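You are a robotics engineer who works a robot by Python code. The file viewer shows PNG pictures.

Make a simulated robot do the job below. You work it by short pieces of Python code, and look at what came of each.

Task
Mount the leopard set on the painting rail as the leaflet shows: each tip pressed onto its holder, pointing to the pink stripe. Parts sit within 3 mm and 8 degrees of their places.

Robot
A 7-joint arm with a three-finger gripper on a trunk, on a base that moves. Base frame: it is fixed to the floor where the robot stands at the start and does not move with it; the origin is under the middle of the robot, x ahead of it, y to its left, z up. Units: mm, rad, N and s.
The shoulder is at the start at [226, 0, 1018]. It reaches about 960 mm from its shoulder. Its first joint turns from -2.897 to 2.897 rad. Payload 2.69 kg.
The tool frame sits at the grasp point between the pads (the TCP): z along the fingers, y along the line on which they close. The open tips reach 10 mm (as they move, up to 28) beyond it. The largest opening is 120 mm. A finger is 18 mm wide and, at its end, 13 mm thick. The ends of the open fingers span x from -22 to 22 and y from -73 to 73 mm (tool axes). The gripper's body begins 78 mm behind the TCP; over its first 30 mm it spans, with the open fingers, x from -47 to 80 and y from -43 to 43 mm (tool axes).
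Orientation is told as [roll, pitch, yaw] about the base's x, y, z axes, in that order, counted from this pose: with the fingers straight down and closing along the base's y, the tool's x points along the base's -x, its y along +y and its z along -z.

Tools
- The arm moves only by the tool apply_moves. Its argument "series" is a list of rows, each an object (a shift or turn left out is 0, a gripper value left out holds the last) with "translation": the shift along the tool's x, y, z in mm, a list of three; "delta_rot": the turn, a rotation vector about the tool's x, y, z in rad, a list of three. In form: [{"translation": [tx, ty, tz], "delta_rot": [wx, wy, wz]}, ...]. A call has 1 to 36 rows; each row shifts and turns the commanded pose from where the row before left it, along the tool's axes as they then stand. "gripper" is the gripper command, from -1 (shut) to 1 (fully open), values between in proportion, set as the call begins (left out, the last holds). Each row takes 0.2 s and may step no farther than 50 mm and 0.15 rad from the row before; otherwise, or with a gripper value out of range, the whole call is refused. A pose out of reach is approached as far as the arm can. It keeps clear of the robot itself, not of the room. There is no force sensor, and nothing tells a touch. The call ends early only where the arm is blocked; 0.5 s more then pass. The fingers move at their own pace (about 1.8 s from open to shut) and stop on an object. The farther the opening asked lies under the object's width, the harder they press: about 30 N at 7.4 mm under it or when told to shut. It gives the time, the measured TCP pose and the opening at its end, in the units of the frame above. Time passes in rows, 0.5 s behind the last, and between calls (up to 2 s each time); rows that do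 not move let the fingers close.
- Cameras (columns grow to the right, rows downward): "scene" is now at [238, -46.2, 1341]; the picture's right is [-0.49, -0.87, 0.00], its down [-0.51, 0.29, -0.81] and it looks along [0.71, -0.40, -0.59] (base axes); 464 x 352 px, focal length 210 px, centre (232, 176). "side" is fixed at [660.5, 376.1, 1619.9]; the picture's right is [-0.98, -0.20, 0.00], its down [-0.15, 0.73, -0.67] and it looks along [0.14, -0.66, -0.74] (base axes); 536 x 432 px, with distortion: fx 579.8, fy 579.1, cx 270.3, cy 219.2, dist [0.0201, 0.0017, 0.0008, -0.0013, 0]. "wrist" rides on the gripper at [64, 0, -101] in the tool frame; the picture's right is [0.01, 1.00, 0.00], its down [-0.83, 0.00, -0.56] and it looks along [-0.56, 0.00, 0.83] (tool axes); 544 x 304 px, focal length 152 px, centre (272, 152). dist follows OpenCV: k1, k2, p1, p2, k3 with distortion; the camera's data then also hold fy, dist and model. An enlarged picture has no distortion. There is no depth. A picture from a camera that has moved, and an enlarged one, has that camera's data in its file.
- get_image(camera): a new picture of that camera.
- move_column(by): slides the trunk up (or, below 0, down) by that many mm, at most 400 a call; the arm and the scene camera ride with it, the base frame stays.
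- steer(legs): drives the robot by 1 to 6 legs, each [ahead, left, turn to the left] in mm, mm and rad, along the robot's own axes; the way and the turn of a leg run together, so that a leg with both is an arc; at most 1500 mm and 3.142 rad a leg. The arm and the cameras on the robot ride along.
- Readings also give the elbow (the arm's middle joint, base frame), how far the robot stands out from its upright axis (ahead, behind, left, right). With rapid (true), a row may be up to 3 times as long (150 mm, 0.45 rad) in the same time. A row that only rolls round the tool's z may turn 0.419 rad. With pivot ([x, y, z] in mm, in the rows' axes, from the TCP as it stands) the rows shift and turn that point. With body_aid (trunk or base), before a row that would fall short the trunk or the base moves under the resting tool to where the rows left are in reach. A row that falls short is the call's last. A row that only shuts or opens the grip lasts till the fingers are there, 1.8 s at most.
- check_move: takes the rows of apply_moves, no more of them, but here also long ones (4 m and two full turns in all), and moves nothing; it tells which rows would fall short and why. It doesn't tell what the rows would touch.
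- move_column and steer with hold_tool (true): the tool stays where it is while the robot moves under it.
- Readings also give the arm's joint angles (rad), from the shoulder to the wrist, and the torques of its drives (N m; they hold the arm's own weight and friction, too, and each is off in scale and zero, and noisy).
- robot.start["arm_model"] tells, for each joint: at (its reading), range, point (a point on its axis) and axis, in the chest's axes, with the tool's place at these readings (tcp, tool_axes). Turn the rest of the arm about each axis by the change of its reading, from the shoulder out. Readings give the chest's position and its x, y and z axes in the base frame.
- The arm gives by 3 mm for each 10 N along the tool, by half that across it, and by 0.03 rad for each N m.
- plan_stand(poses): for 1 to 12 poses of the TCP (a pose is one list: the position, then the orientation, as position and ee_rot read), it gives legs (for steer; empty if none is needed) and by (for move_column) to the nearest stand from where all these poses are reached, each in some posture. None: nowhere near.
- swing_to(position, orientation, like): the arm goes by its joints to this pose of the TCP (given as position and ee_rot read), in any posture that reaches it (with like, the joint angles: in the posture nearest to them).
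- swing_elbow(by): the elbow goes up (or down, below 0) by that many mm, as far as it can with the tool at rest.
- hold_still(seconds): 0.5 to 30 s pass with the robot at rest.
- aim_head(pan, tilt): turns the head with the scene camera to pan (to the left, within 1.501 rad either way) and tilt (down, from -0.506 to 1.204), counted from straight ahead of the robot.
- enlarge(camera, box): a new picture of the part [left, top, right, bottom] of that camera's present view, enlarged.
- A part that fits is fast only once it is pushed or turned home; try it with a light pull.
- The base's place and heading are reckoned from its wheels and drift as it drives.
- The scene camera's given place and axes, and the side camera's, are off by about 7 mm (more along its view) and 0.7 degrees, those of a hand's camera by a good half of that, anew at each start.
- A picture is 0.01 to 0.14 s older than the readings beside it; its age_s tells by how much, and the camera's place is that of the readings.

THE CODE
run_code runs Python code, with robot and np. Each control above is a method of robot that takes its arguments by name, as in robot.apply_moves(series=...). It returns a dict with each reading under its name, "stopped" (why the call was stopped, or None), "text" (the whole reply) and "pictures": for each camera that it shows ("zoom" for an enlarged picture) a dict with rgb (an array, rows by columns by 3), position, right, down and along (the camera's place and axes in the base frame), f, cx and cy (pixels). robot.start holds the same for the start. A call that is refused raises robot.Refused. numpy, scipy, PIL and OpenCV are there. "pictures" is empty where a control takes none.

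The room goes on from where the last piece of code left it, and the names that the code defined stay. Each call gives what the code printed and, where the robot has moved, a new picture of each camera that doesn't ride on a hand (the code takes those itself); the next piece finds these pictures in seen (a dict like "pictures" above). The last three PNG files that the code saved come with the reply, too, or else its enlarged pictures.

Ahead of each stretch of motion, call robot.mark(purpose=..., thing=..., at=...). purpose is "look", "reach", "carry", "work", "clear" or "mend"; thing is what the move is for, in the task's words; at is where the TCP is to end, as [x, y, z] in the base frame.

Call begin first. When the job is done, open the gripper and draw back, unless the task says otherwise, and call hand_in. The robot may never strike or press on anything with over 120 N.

Request:
begin()

```text
The code runs in /workdir/runs/start0.
time: 0.0
position: [498.7, 157.4, 1028.2]
ee_rot: [-0.001, 0.0, 0.001]
gripper_width: 120.1
joint angles: [-1.602, 1.735, 0.909, 2.166, 1.023, 1.993, 2.4]
joint torques: [-0.23, 15.57, -6.66, -3.09, -0.01, 0.12, 0.01]
elbow: [243.9, 351.9, 1096.6]
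trunk travel left (down, up): [-595.0, 18.0]
robot x, y, heading: [2.5, 1.1, -0.004]
stands out: [551.0, 306.0, 424.0, 306.0]
chest position: [125.3, -0.2, 1017.9]
chest axes: [[1.0, 0.0, 0.0], [0.0, 1.0, 0.0], [0.0, 0.0, 1.0]]
head pan, tilt: [-0.513, 0.627]
at 0 s; pictures: scene, side
```

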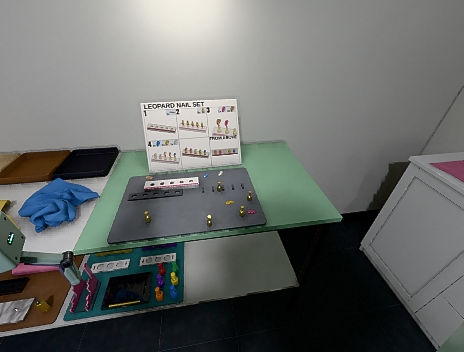

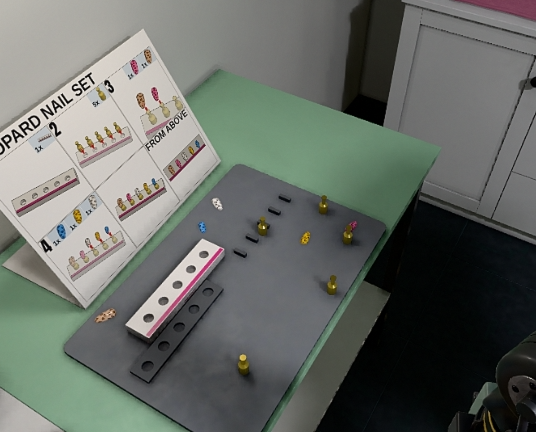

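```python
from PIL import Image
def save(p,name): Image.fromarray(p['rgb']).save(name)
print({k:v for k,v in robot.start.items() if k not in('pictures',)})
r=robot.enlarge(camera='scene',box=[135,92,250,178]); z1=r['pictures']['zoom']; save(z1,'a.png'); print(r['text'])
r=robot.enlarge(camera='side',box=[0,20,230,310]); z2=r['pictures']['zoom']; save(z2,'b.png'); print(r['text'])
r=robot.enlarge(camera='side',box=[80,170,380,410]); z3=r['pictures']['zoom']; save(z3,'c.png'); print(r['text'])
```

```text
{'stopped': None, 'text': 'time: 0.0\nposition: [498.7, 157.4, 1028.2]\nee_rot: [-0.001, 0.0, 0.001]\ngripper_width: 120.1\njoint angles: [-1.602, 1.735, 0.909, 2.166, 1.023, 1.993, 2.4]\njoint torques: [-0.23, 15.57, -6.66, -3.09, -0.01, 0.12, 0.01]\nelbow: [243.9, 351.9, 1096.6]\ntrunk travel left (down, up): [-595.0, 18.0]\nrobot x, y, heading: [2.5, 1.1, -0.004]\nstands out: [551.0, 306.0, 424.0, 306.0]\nchest position: [125.3, -0.2, 1017.9]\nchest axes: [[1.0, 0.0, 0.0], [0.0, 1.0, 0.0], [0.0, 0.0, 1.0]]\nhead pan, tilt: [-0.513, 0.627]', 'time': 0.0, 'position': [498.7, 157.4, 1028.2], 'ee_rot': [-0.001, 0.0, 0.001], 'gripper_width': 120.1, 'joint angles': [-1.602, 1.735, 0.909, 2.166, 1.023, 1.993, 2.4], 'joint torques': [-0.23, 15.57, -6.66, -3.09, -0.01, 0.12, 0.01], 'elbow': [243.9, 351.9, 1096.6], 'trunk travel left (down, up)': [-595.0, 18.0], 'robot x, y, heading': [2.5, 1.1, -0.004], 'stands out': [551.0, 306.0, 424.0, 306.0], 'chest position': [125.3, -0.2, 1017.9], 'chest axes': [[1.0, 0.0, 0.0], [0.0, 1.0, 0.0], [0.0, 0.0, 1.0]], 'head pan, tilt': [-0.513, 0.627], 'arm_model': {'at': [-1.60308, 1.73521, 0.90862, 2.16665, 1.02189, 1.99317, 2.40018], 'range': [[-2.86234, 2.86234], [-1.15192, 2.16421], [-2.56563, 2.56563], [0.03491, 2.56563], [-2.86234, 2.86234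], [-2.00713, 2.00713], [-3.00197, 3.00197]], 'point': [[100.0, 0.0, 100.0], [100.0, 0.0, 0.0], [96.6, 106.5, 17.7], [116.5, 352.3, 80.3], [208.7, 308.7, 144.4], [373.5, 158.0, 244.8], [373.5, 158.0, 174.8]], 'axis': [[0.0, 0.0, -1.0], [0.9995, 0.0322, 0.0], [-0.0318, 0.986, 0.1637], [0.6103, 0.1489, -0.778], [0.6729, -0.6156, 0.4101], [0.675, 0.7379, 0.0001], [0.0002, 0.0, -1.0]], 'slides': [False, False, False, False, False, False, False], 'tcp': [373.5, 158.0, 9.4], 'tool_axes': [[-1.0, -0.0005, -0.0002], [-0.0005, 1.0, 0.0], [0.0002, 0.0, -1.0]]}}
4.03 times; it has an f, cx and cy of its own
1.50 times; it has an f, cx and cy of its own
1.79 times; it has an f, cx and cy of its own
at 0 s; pictures: a.png, b.png, c.png
```

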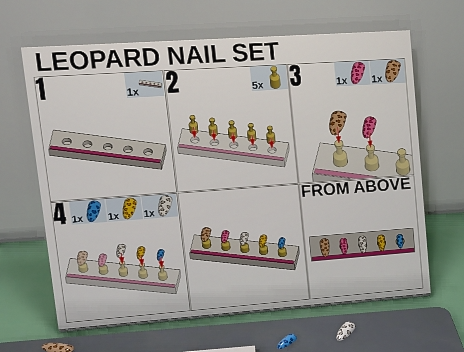

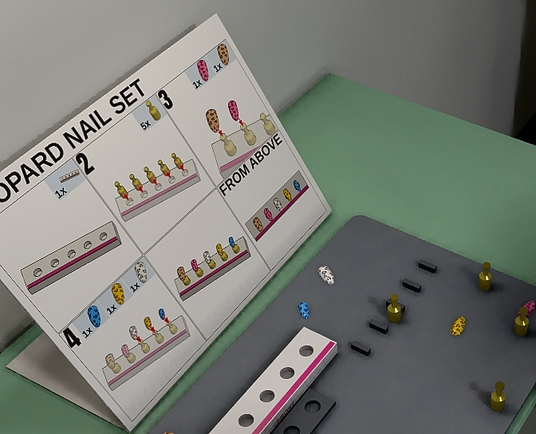

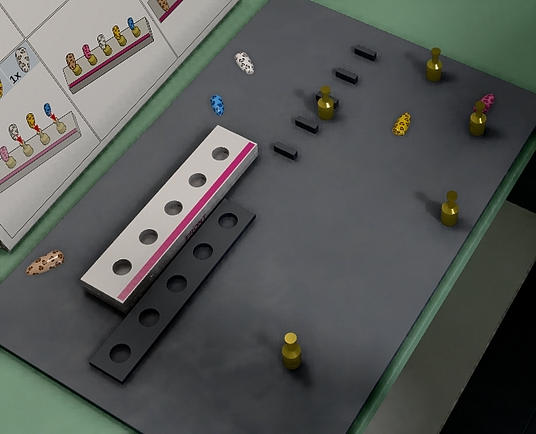

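```python
def zoom(cam,box,name=None,scale=1):
    r=robot.enlarge(camera=cam,box=box); z=r['pictures']['zoom']
    if name:
        im=Image.fromarray(z['rgb'])
        if scale!=1: im=im.resize((int(im.width*scale),int(im.height*scale)),Image.LANCZOS)
        im.save(name)
    return z
z=zoom('scene',[170,100,247,158],'a.png',2)
z=zoom('scene',[172,125,249,183],'b.png',2)
z=zoom('scene',[135,115,212,173],'c.png',2)
print({k:v for k,v in z.items() if k!='rgb'})
```

```text
{'position': array([ 238. ,  -46.2, 1341. ]), 'right': array([-0.4907, -0.8713,  0.    ]), 'down': array([-0.5113,  0.2879, -0.8097]), 'along': array([ 0.7055, -0.3973, -0.5868]), 'f': 1262.4, 'cx': 584.5, 'cy': 368.8, 'age_s': 0.025}
at 0 s; pictures: a.png, b.png, c.png
```

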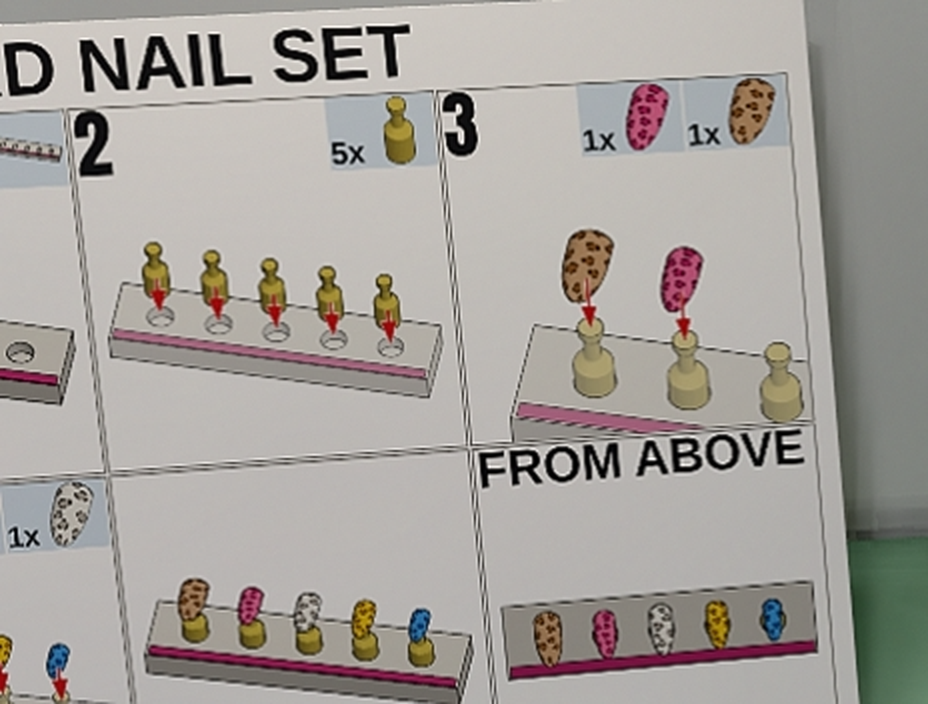

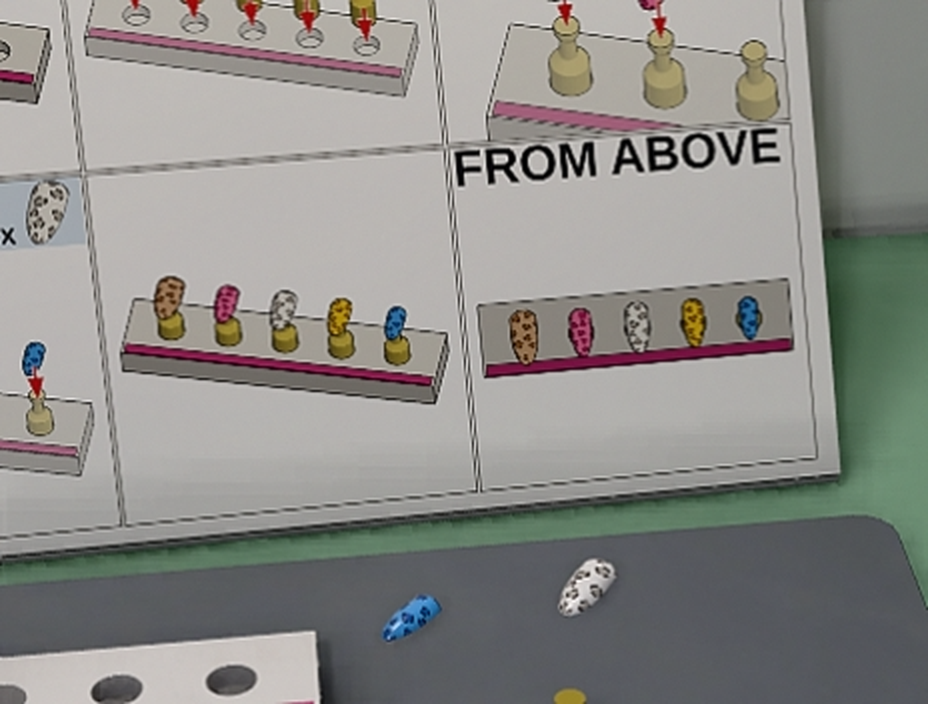

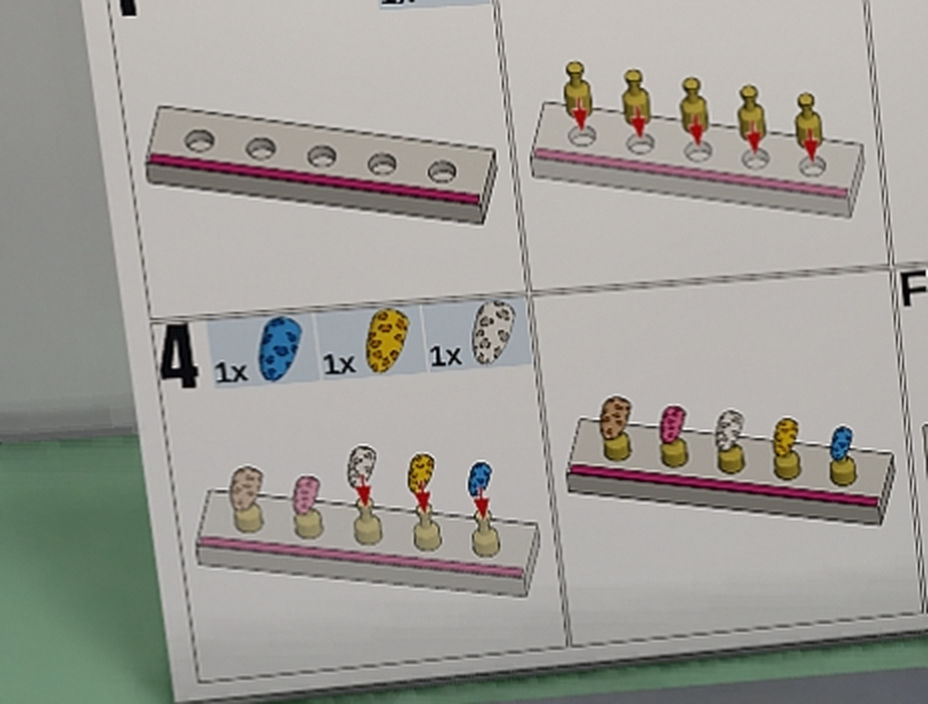

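```python
z=zoom('side',[120,40,210,150],'a.png',2)
z=zoom('side',[140,115,230,190],'b.png',2)
z=zoom('side',[95,160,185,233],'c.png',2)
print({k:v for k,v in z.items() if k!='rgb'})
```

```text
{'position': array([ 660.5,  376.1, 1619.9]), 'right': array([-0.9791, -0.2032,  0.    ]), 'down': array([-0.151 ,  0.7276, -0.6691]), 'along': array([ 0.136 , -0.6552, -0.7432]), 'f': 3445.2, 'cx': 1040.3, 'cy': 351.8, 'age_s': 0.042}
at 0 s; pictures: a.png, b.png, c.png
```

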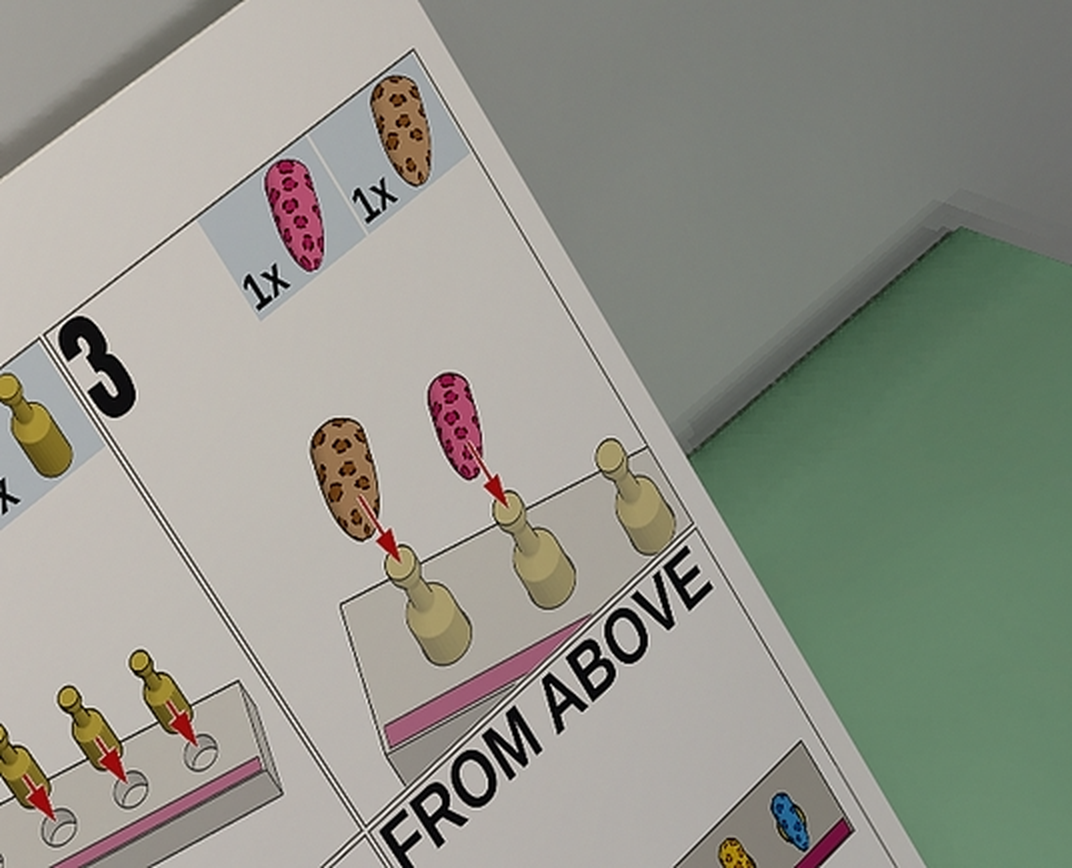

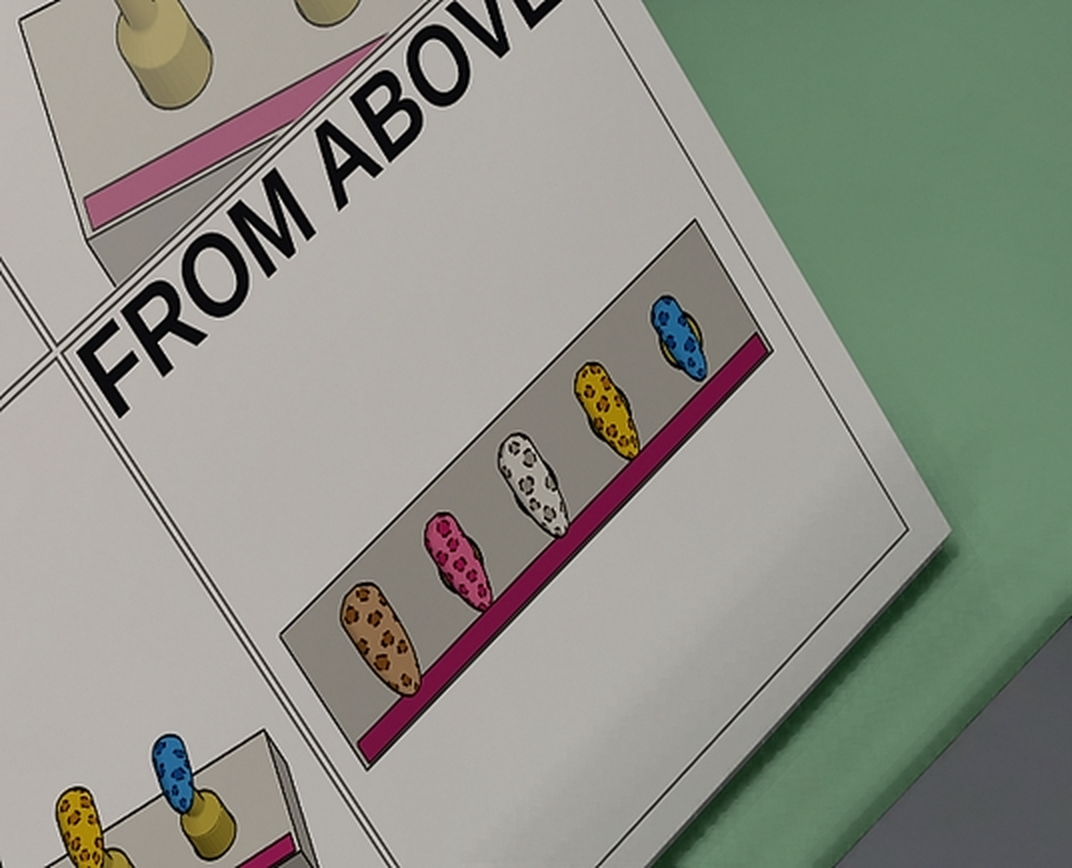

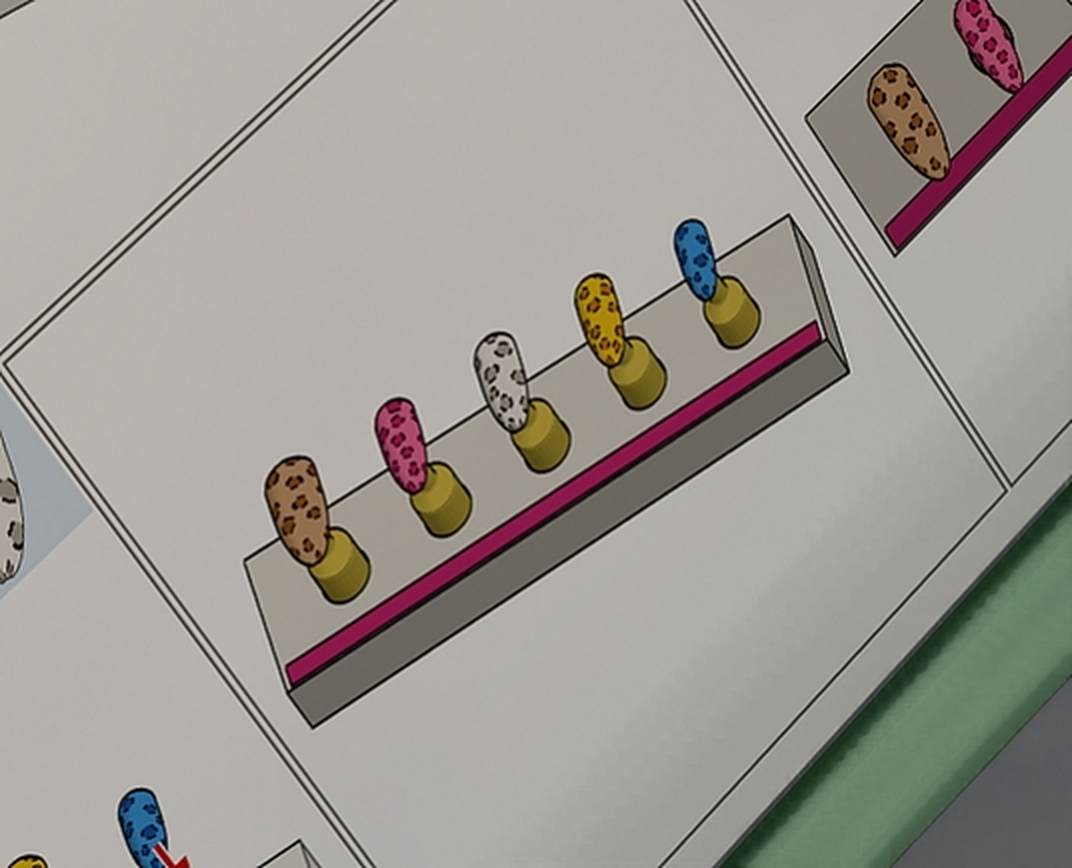

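```python
S={}
S['sc_rail']=zoom('scene',[125,160,202,218],'a.png',2)
S['sc_right']=zoom('scene',[192,168,269,226],'b.png',2)
S['sc_front']=zoom('scene',[138,192,215,250],'c.png',2)
for k,z in S.items(): print(k,{k:v for k,v in z.items() if k!='rgb'})
```

```text
sc_rail {'position': array([ 238. ,  -46.2, 1341. ]), 'right': array([-0.4907, -0.8713,  0.    ]), 'down': array([-0.5113,  0.2879, -0.8097]), 'along': array([ 0.7055, -0.3973, -0.5868]), 'f': 1262.4, 'cx': 644.8, 'cy': 97.7, 'age_s': 0.025}
sc_right {'position': array([ 238. ,  -46.2, 1341. ]), 'right': array([-0.4907, -0.8713,  0.    ]), 'down': array([-0.5113,  0.2879, -0.8097]), 'along': array([ 0.7055, -0.3973, -0.5868]), 'f': 1262.4, 'cx': 241.0, 'cy': 49.5, 'age_s': 0.025}
sc_front {'position': array([ 238. ,  -46.2, 1341. ]), 'right': array([-0.4907, -0.8713,  0.    ]), 'down': array([-0.5113,  0.2879, -0.8097]), 'along': array([ 0.7055, -0.3973, -0.5868]), 'f': 1262.4, 'cx': 566.4, 'cy': -95.2, 'age_s': 0.025}
at 0 s; pictures: a.png, b.png, c.png
```

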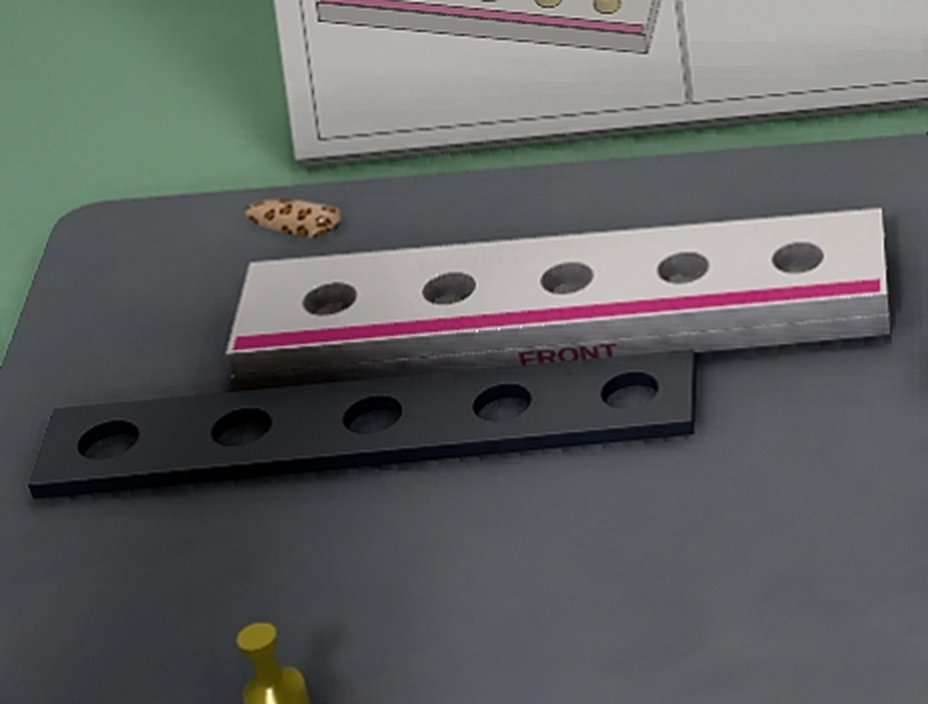

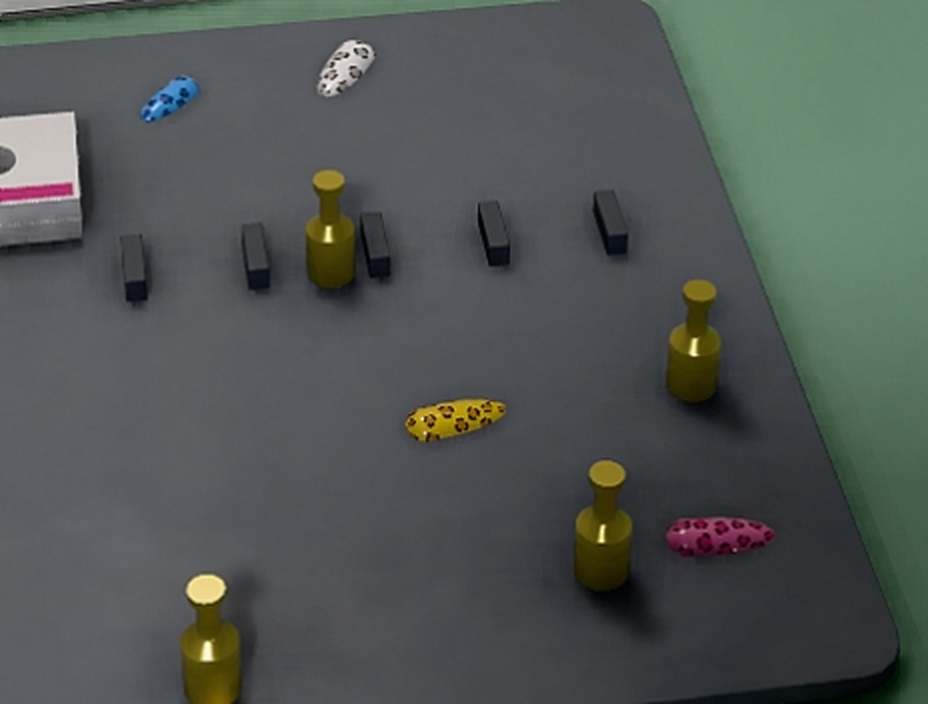

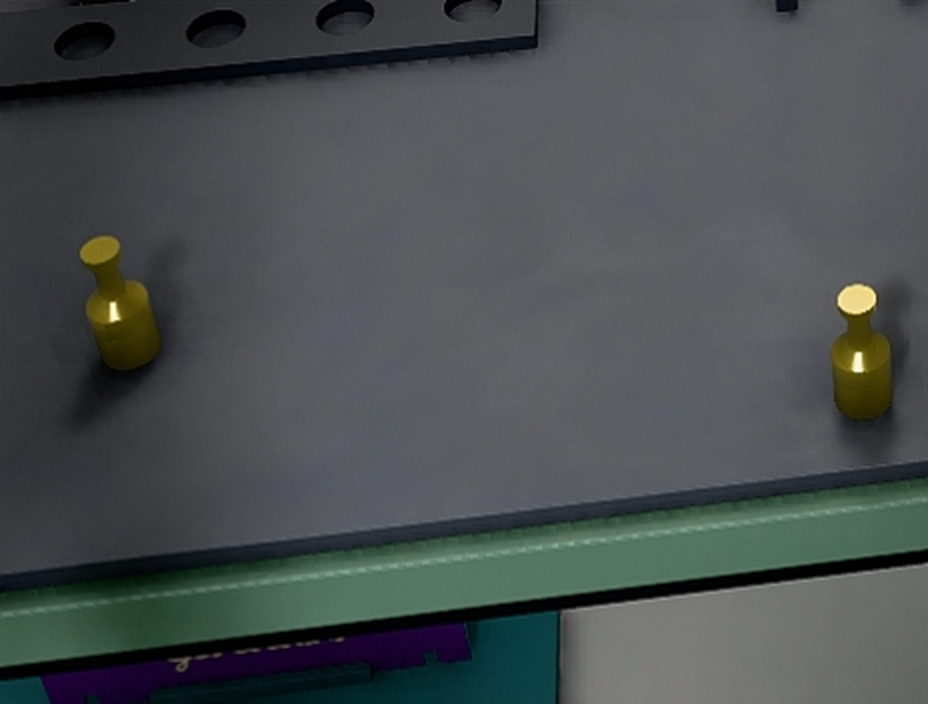

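```python
S['si_a']=zoom('side',[190,185,280,260],'a.png',2)
S['si_b']=zoom('side',[285,185,375,260],'b.png',2)
S['si_c']=zoom('side',[85,230,235,390],'c.png',2)
for k,z in S.items(): print(k,{k:v for k,v in z.items() if k!='rgb'})
```

```text
sc_rail {'position': array([ 238. ,  -46.2, 1341. ]), 'right': array([-0.4907, -0.8713,  0.    ]), 'down': array([-0.5113,  0.2879, -0.8097]), 'along': array([ 0.7055, -0.3973, -0.5868]), 'f': 1262.4, 'cx': 644.8, 'cy': 97.7, 'age_s': 0.025}
sc_right {'position': array([ 238. ,  -46.2, 1341. ]), 'right': array([-0.4907, -0.8713,  0.    ]), 'down': array([-0.5113,  0.2879, -0.8097]), 'along': array([ 0.7055, -0.3973, -0.5868]), 'f': 1262.4, 'cx': 241.0, 'cy': 49.5, 'age_s': 0.025}
sc_front {'position': array([ 238. ,  -46.2, 1341. ]), 'right': array([-0.4907, -0.8713,  0.    ]), 'down': array([-0.5113,  0.2879, -0.8097]), 'along': array([ 0.7055, -0.3973, -0.5868]), 'f': 1262.4, 'cx': 566.4, 'cy': -95.2, 'age_s': 0.025}
si_a {'position': array([ 660.5,  376.1, 1619.9]), 'right': array([-0.9791, -0.2032,  0.    ]), 'down': array([-0.151 ,  0.7276, -0.6691]), 'along': array([ 0.136 , -0.6552, -0.7432]), 'f': 3352.6, 'cx': 471.8, 'cy': 197.7, 'age_s': 0.042}
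si_b {'position': array([ 660.5,  376.1, 1619.9]), 'right': array([-0.9791, -0.2032,  0.    ]), 'down': array([-0.151 ,  0.7276, -0.6691]), 'along': array([ 0.136 , -0.6552, -0.7432]), 'f': 3349.0, 'cx': -77.0, 'cy': 197.9, 'age_s': 0.042}
si_c {'position': array([ 660.5,  376.1, 1619.9]), 'right': array([-0.9791, -0.2032,  0.    ]), 'down': array([-0.151 ,  0.7276, -0.6691]), 'along': array([ 0.136 , -0.6552, -0.7432]), 'f': 1573.9, 'cx': 566.4, 'cy': -29.2, 'age_s': 0.042}
at 0 s; pictures: a.png, b.png, c.png
```

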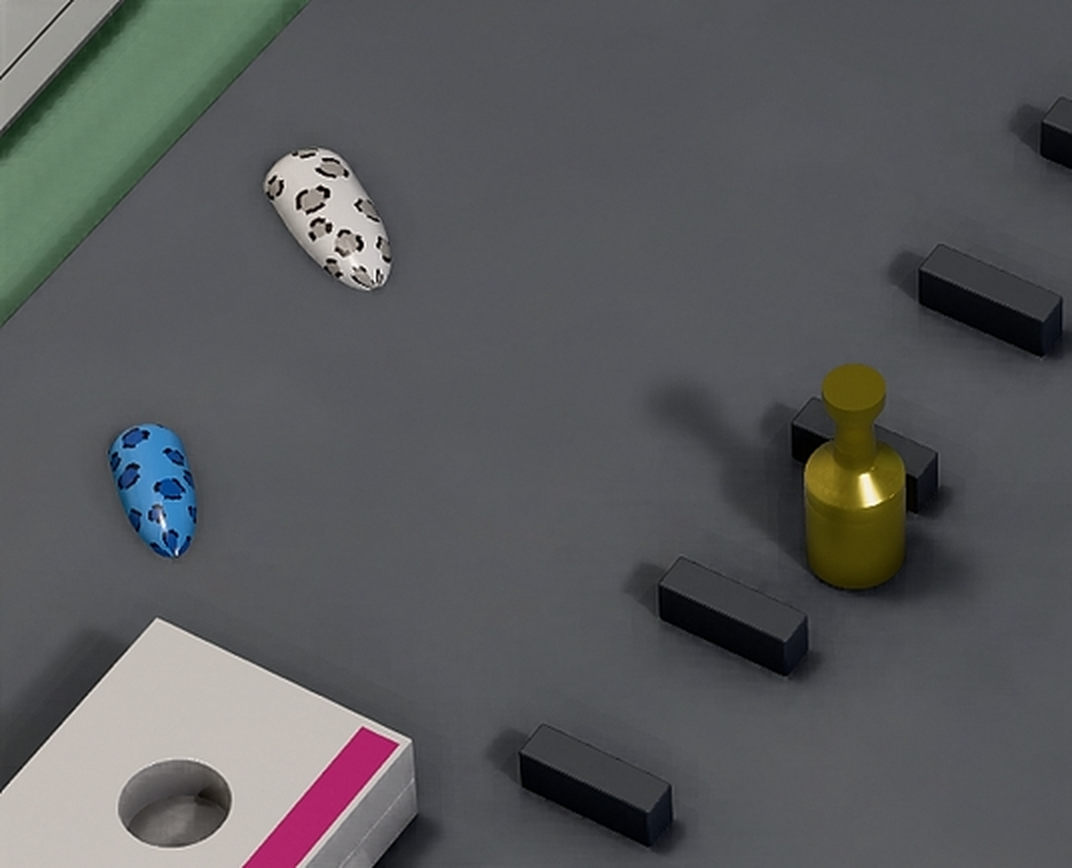

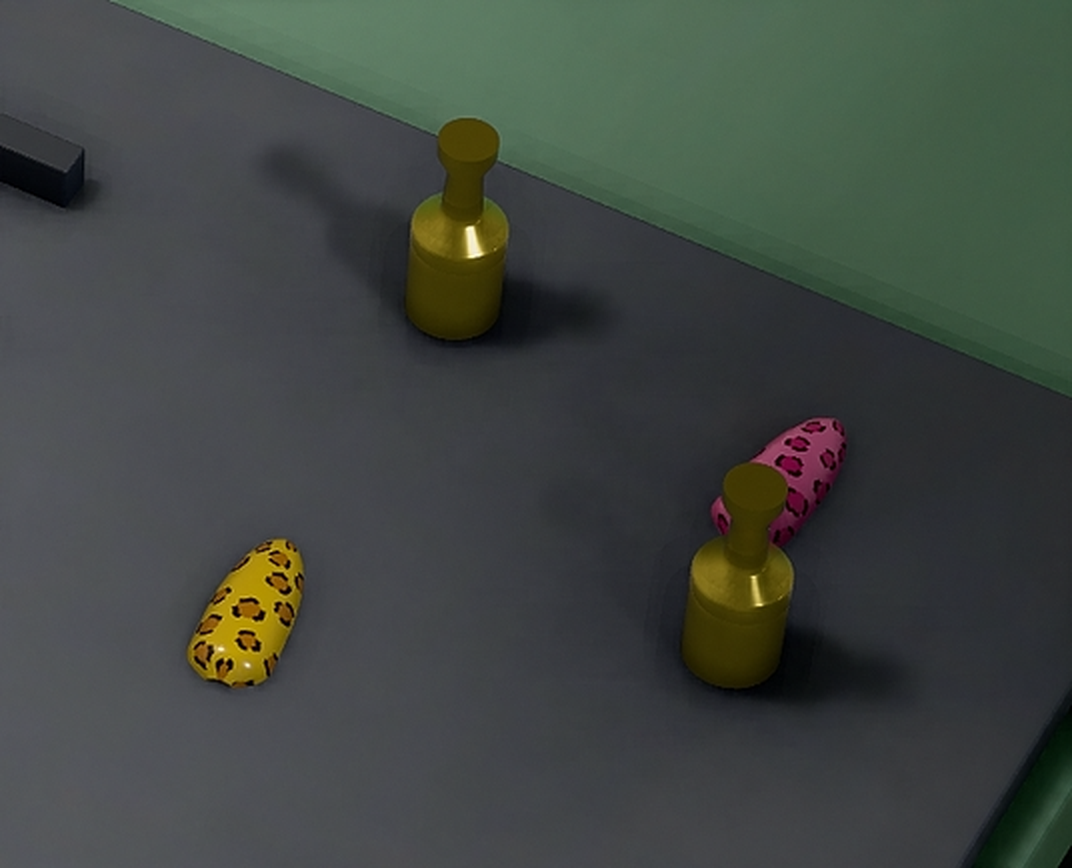

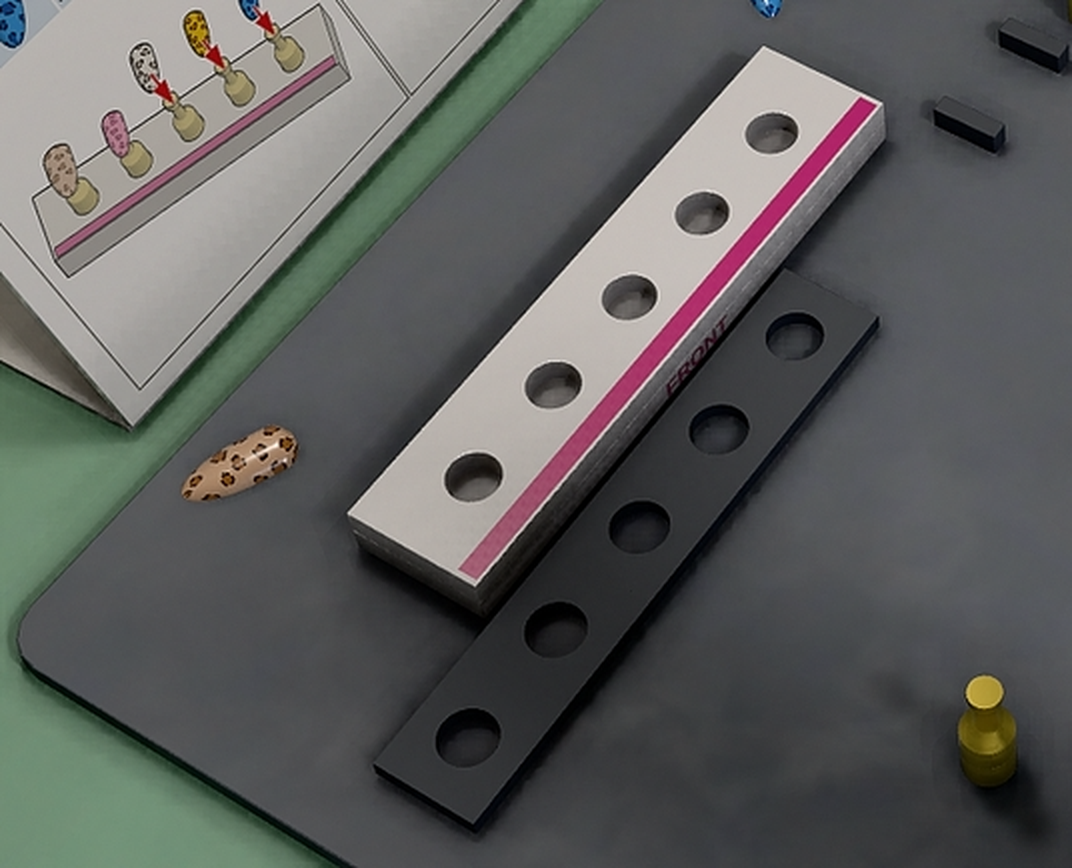

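```python
S['si_d']=zoom('side',[290,250,380,325],'a.png',2)
S['si_e']=zoom('side',[200,325,290,400],'b.png',2)
def ray(p,u,v):
    d=p['along']+p['right']*(u-p['cx'])/p['f']+p['down']*(v-p['cy'])/p['f']
    return np.array(p['position'],float),d/np.linalg.norm(d)
def tri(rays):
    A=np.zeros((3,3));b=np.zeros(3)
    for o,d in rays:
        M=np.eye(3)-np.outer(d,d);A+=M;b+=M@o
    x=np.linalg.solve(A,b)
    return x,[float(np.linalg.norm(np.cross(x-o,d))) for o,d in rays]
def r2(k,u,v): return ray(S[k],u/2,v/2)
def proj(p,X):
    d=np.asarray(X,float)-p['position']; z=d@p['along']
    return np.stack([p['cx']+p['f']*(d@p['right'])/z,p['cy']+p['f']*(d@p['down'])/z],-1)
def onz(r,z):
    o,d=r; return o+d*(z-o[2])/d[2]
pairs={
'cBL':(('sc_rail',250,262),('si_c',348,515)),'cBR':(('sc_rail',882,208),('si_c',764,46)),
'cFR':(('sc_rail',886,293),('si_c',883,103)),'cFL':(('sc_rail',228,352),('si_c',476,586)),
'h1':(('sc_rail',329,298),('si_c',473,477)),'h2':(('sc_rail',449,288),('si_c',553,384)),'h3':(('sc_rail',567,277),('si_c',629,297)),
'h4':(('sc_rail',683,267),('si_c',701,212)),'h5':(('sc_rail',797,257),('si_c',771,133)),
'HA':(('sc_right',328,180),('si_a',854,387)),'HB':(('sc_right',699,291),('si_b',468,140)),'HC':(('sc_right',607,473),('si_b',755,486)),
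'HE':(('sc_front',100,250),('si_c',985,692)),
'k1':(('sc_rail',108,439),('si_c',468,737)),'k5':(('sc_rail',629,389),('si_c',794,336)),
'tan_tip':(('sc_rail',245,213),('si_c',181,494)),'blue_tip':(('sc_right',141,120),('si_a',174,557)),
'white_tip':(('sc_right',320,94),('si_a',378,288)),'yel_tip':(('sc_right',507,408),('si_b',289,540)),'pink_tip':(('sc_right',775,535),('si_b',838,420)),
}
for k,(a,b) in pairs.items():
    x,e=tri([r2(*a),r2(*b)]); print(k,x.round(1),np.round(e,1))
w=robot.get_image(camera='wrist')['pictures']['wrist']; save(w,'c.png'); print({k:v for k,v in w.items() if k!='rgb'})
```

```text
cBL [989.5 -66.5 823.7] [7.7 7.7]
cBR [ 919.7 -264.9  821.1] [5.9 5.9]
cFR [ 874.4 -248.4  821.6] [5.4 5.4]
cFL [944.5 -51.1 823.7] [7.4 7.4]
h1 [957.6 -85.7 823.5] [7.1 7.1]
h2 [ 945.  -121.9  822.9] [6.6 6.6]
h3 [ 932.4 -157.8  822.4] [6.5 6.5]
h4 [ 919.9 -193.8  821.9] [6. 6.]
h5 [ 907.  -229.3  821.6] [5.8 5.8]
HA [ 818.5 -314.   842.4] [4.4 4.4]
HB [ 716.5 -389.6  841.3] [3.1 3.1]
HC [ 662.5 -323.4  842.5] [3.1 3.1]
HE [788.8 -35.3 845.1] [6. 6.]
k1 [934.3 -10.4 812.5] [7.3 7.3]
k5 [ 881.1 -161.2  810.7] [6.1 6.1]
tan_tip [1048.7  -72.4  804.9] [6.8 6.8]
blue_tip [ 926.1 -291.2  804. ] [5.7 5.7]
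white_tip [ 908.7 -353.9  804.6] [5.3 5.3]
yel_tip [ 735.1 -332.8  803. ] [3.9 3.9]
pink_tip [ 650.7 -375.4  803. ] [2.7 2.7]
{'position': array([ 434.7,  156.7, 1128.2]), 'right': array([-0.0055,  1.    ,  0.    ]), 'down': array([0.8322, 0.0045, 0.5544]), 'along': array([ 0.5544,  0.0031, -0.8322]), 'f': 152.3, 'cx': 272.0, 'cy': 152.0, 'age_s': 0.023}
at 0 s; pictures: a.png, b.png, c.png
```

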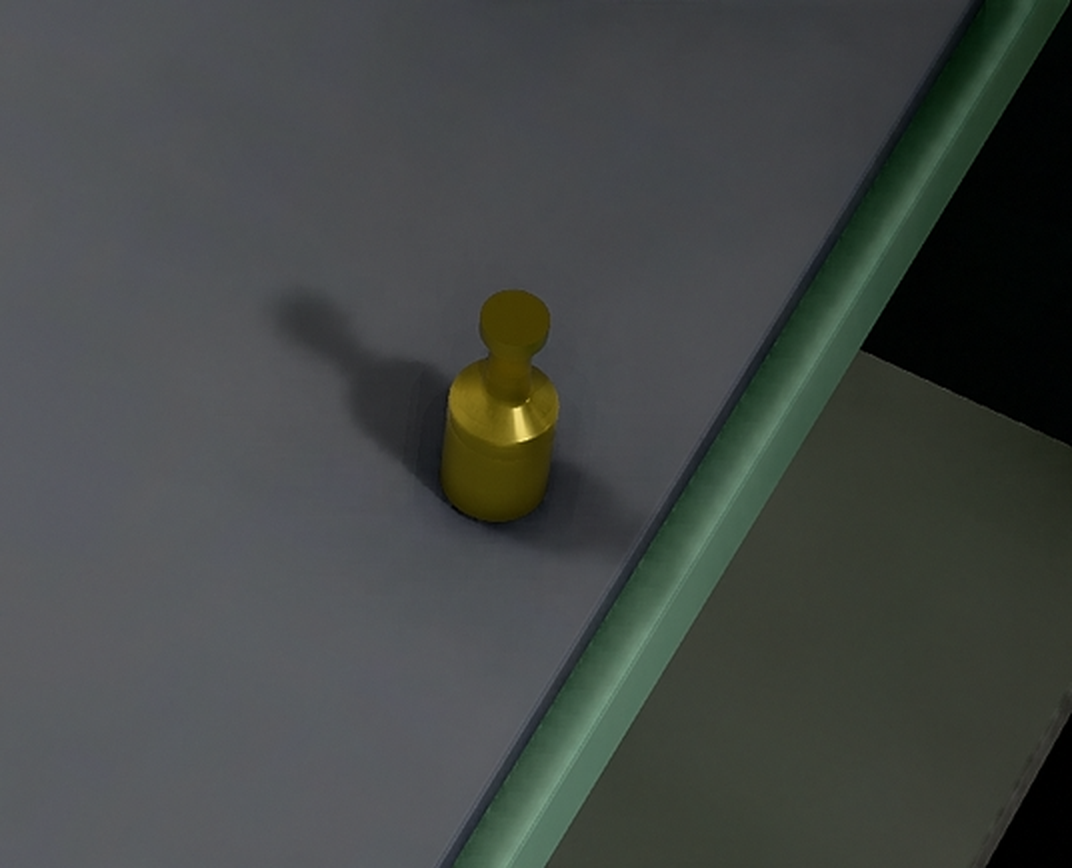

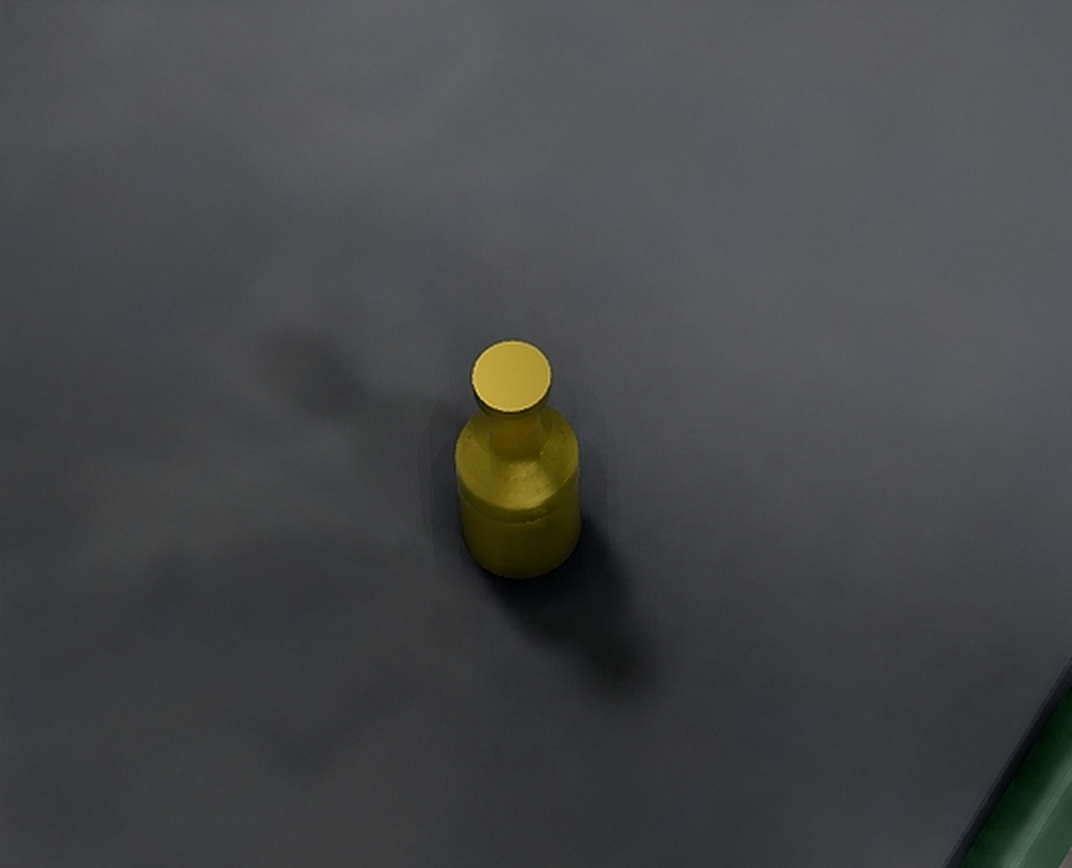

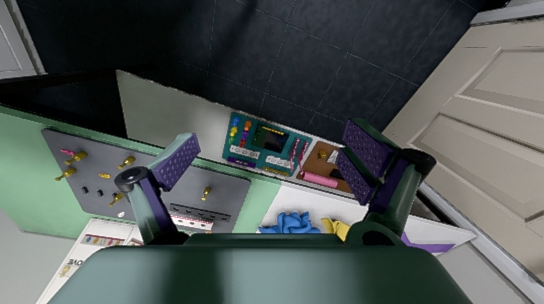

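```python
S['w0_L']=zoom('wrist',[90,120,250,250],'a.png',2)
S['w0_R']=zoom('wrist',[310,105,470,250],'b.png',2)
S['w0_M']=zoom('wrist',[30,120,250,250],'c.png',2)
for k in ['w0_L','w0_R','w0_M']: print(k,{k:v for k,v in S[k].items() if k!='rgb'})
```

```text
w0_L {'position': array([ 434.7,  156.7, 1128.2]), 'right': array([-0.0055,  1.    ,  0.    ]), 'down': array([0.8322, 0.0045, 0.5544]), 'along': array([ 0.5544,  0.0031, -0.8322]), 'f': 356.3, 'cx': 510.5, 'cy': 74.8, 'age_s': 0.023}
w0_R {'position': array([ 434.7,  156.7, 1128.2]), 'right': array([-0.0055,  1.    ,  0.    ]), 'down': array([0.8322, 0.0045, 0.5544]), 'along': array([ 0.5544,  0.0031, -0.8322]), 'f': 319.4, 'cx': 24.6, 'cy': 98.5, 'age_s': 0.023}
w0_M {'position': array([ 434.7,  156.7, 1128.2]), 'right': array([-0.0055,  1.    ,  0.    ]), 'down': array([0.8322, 0.0045, 0.5544]), 'along': array([ 0.5544,  0.0031, -0.8322]), 'f': 356.3, 'cx': 580.7, 'cy': 74.8, 'age_s': 0.023}
at 0 s; pictures: a.png, b.png, c.png
```

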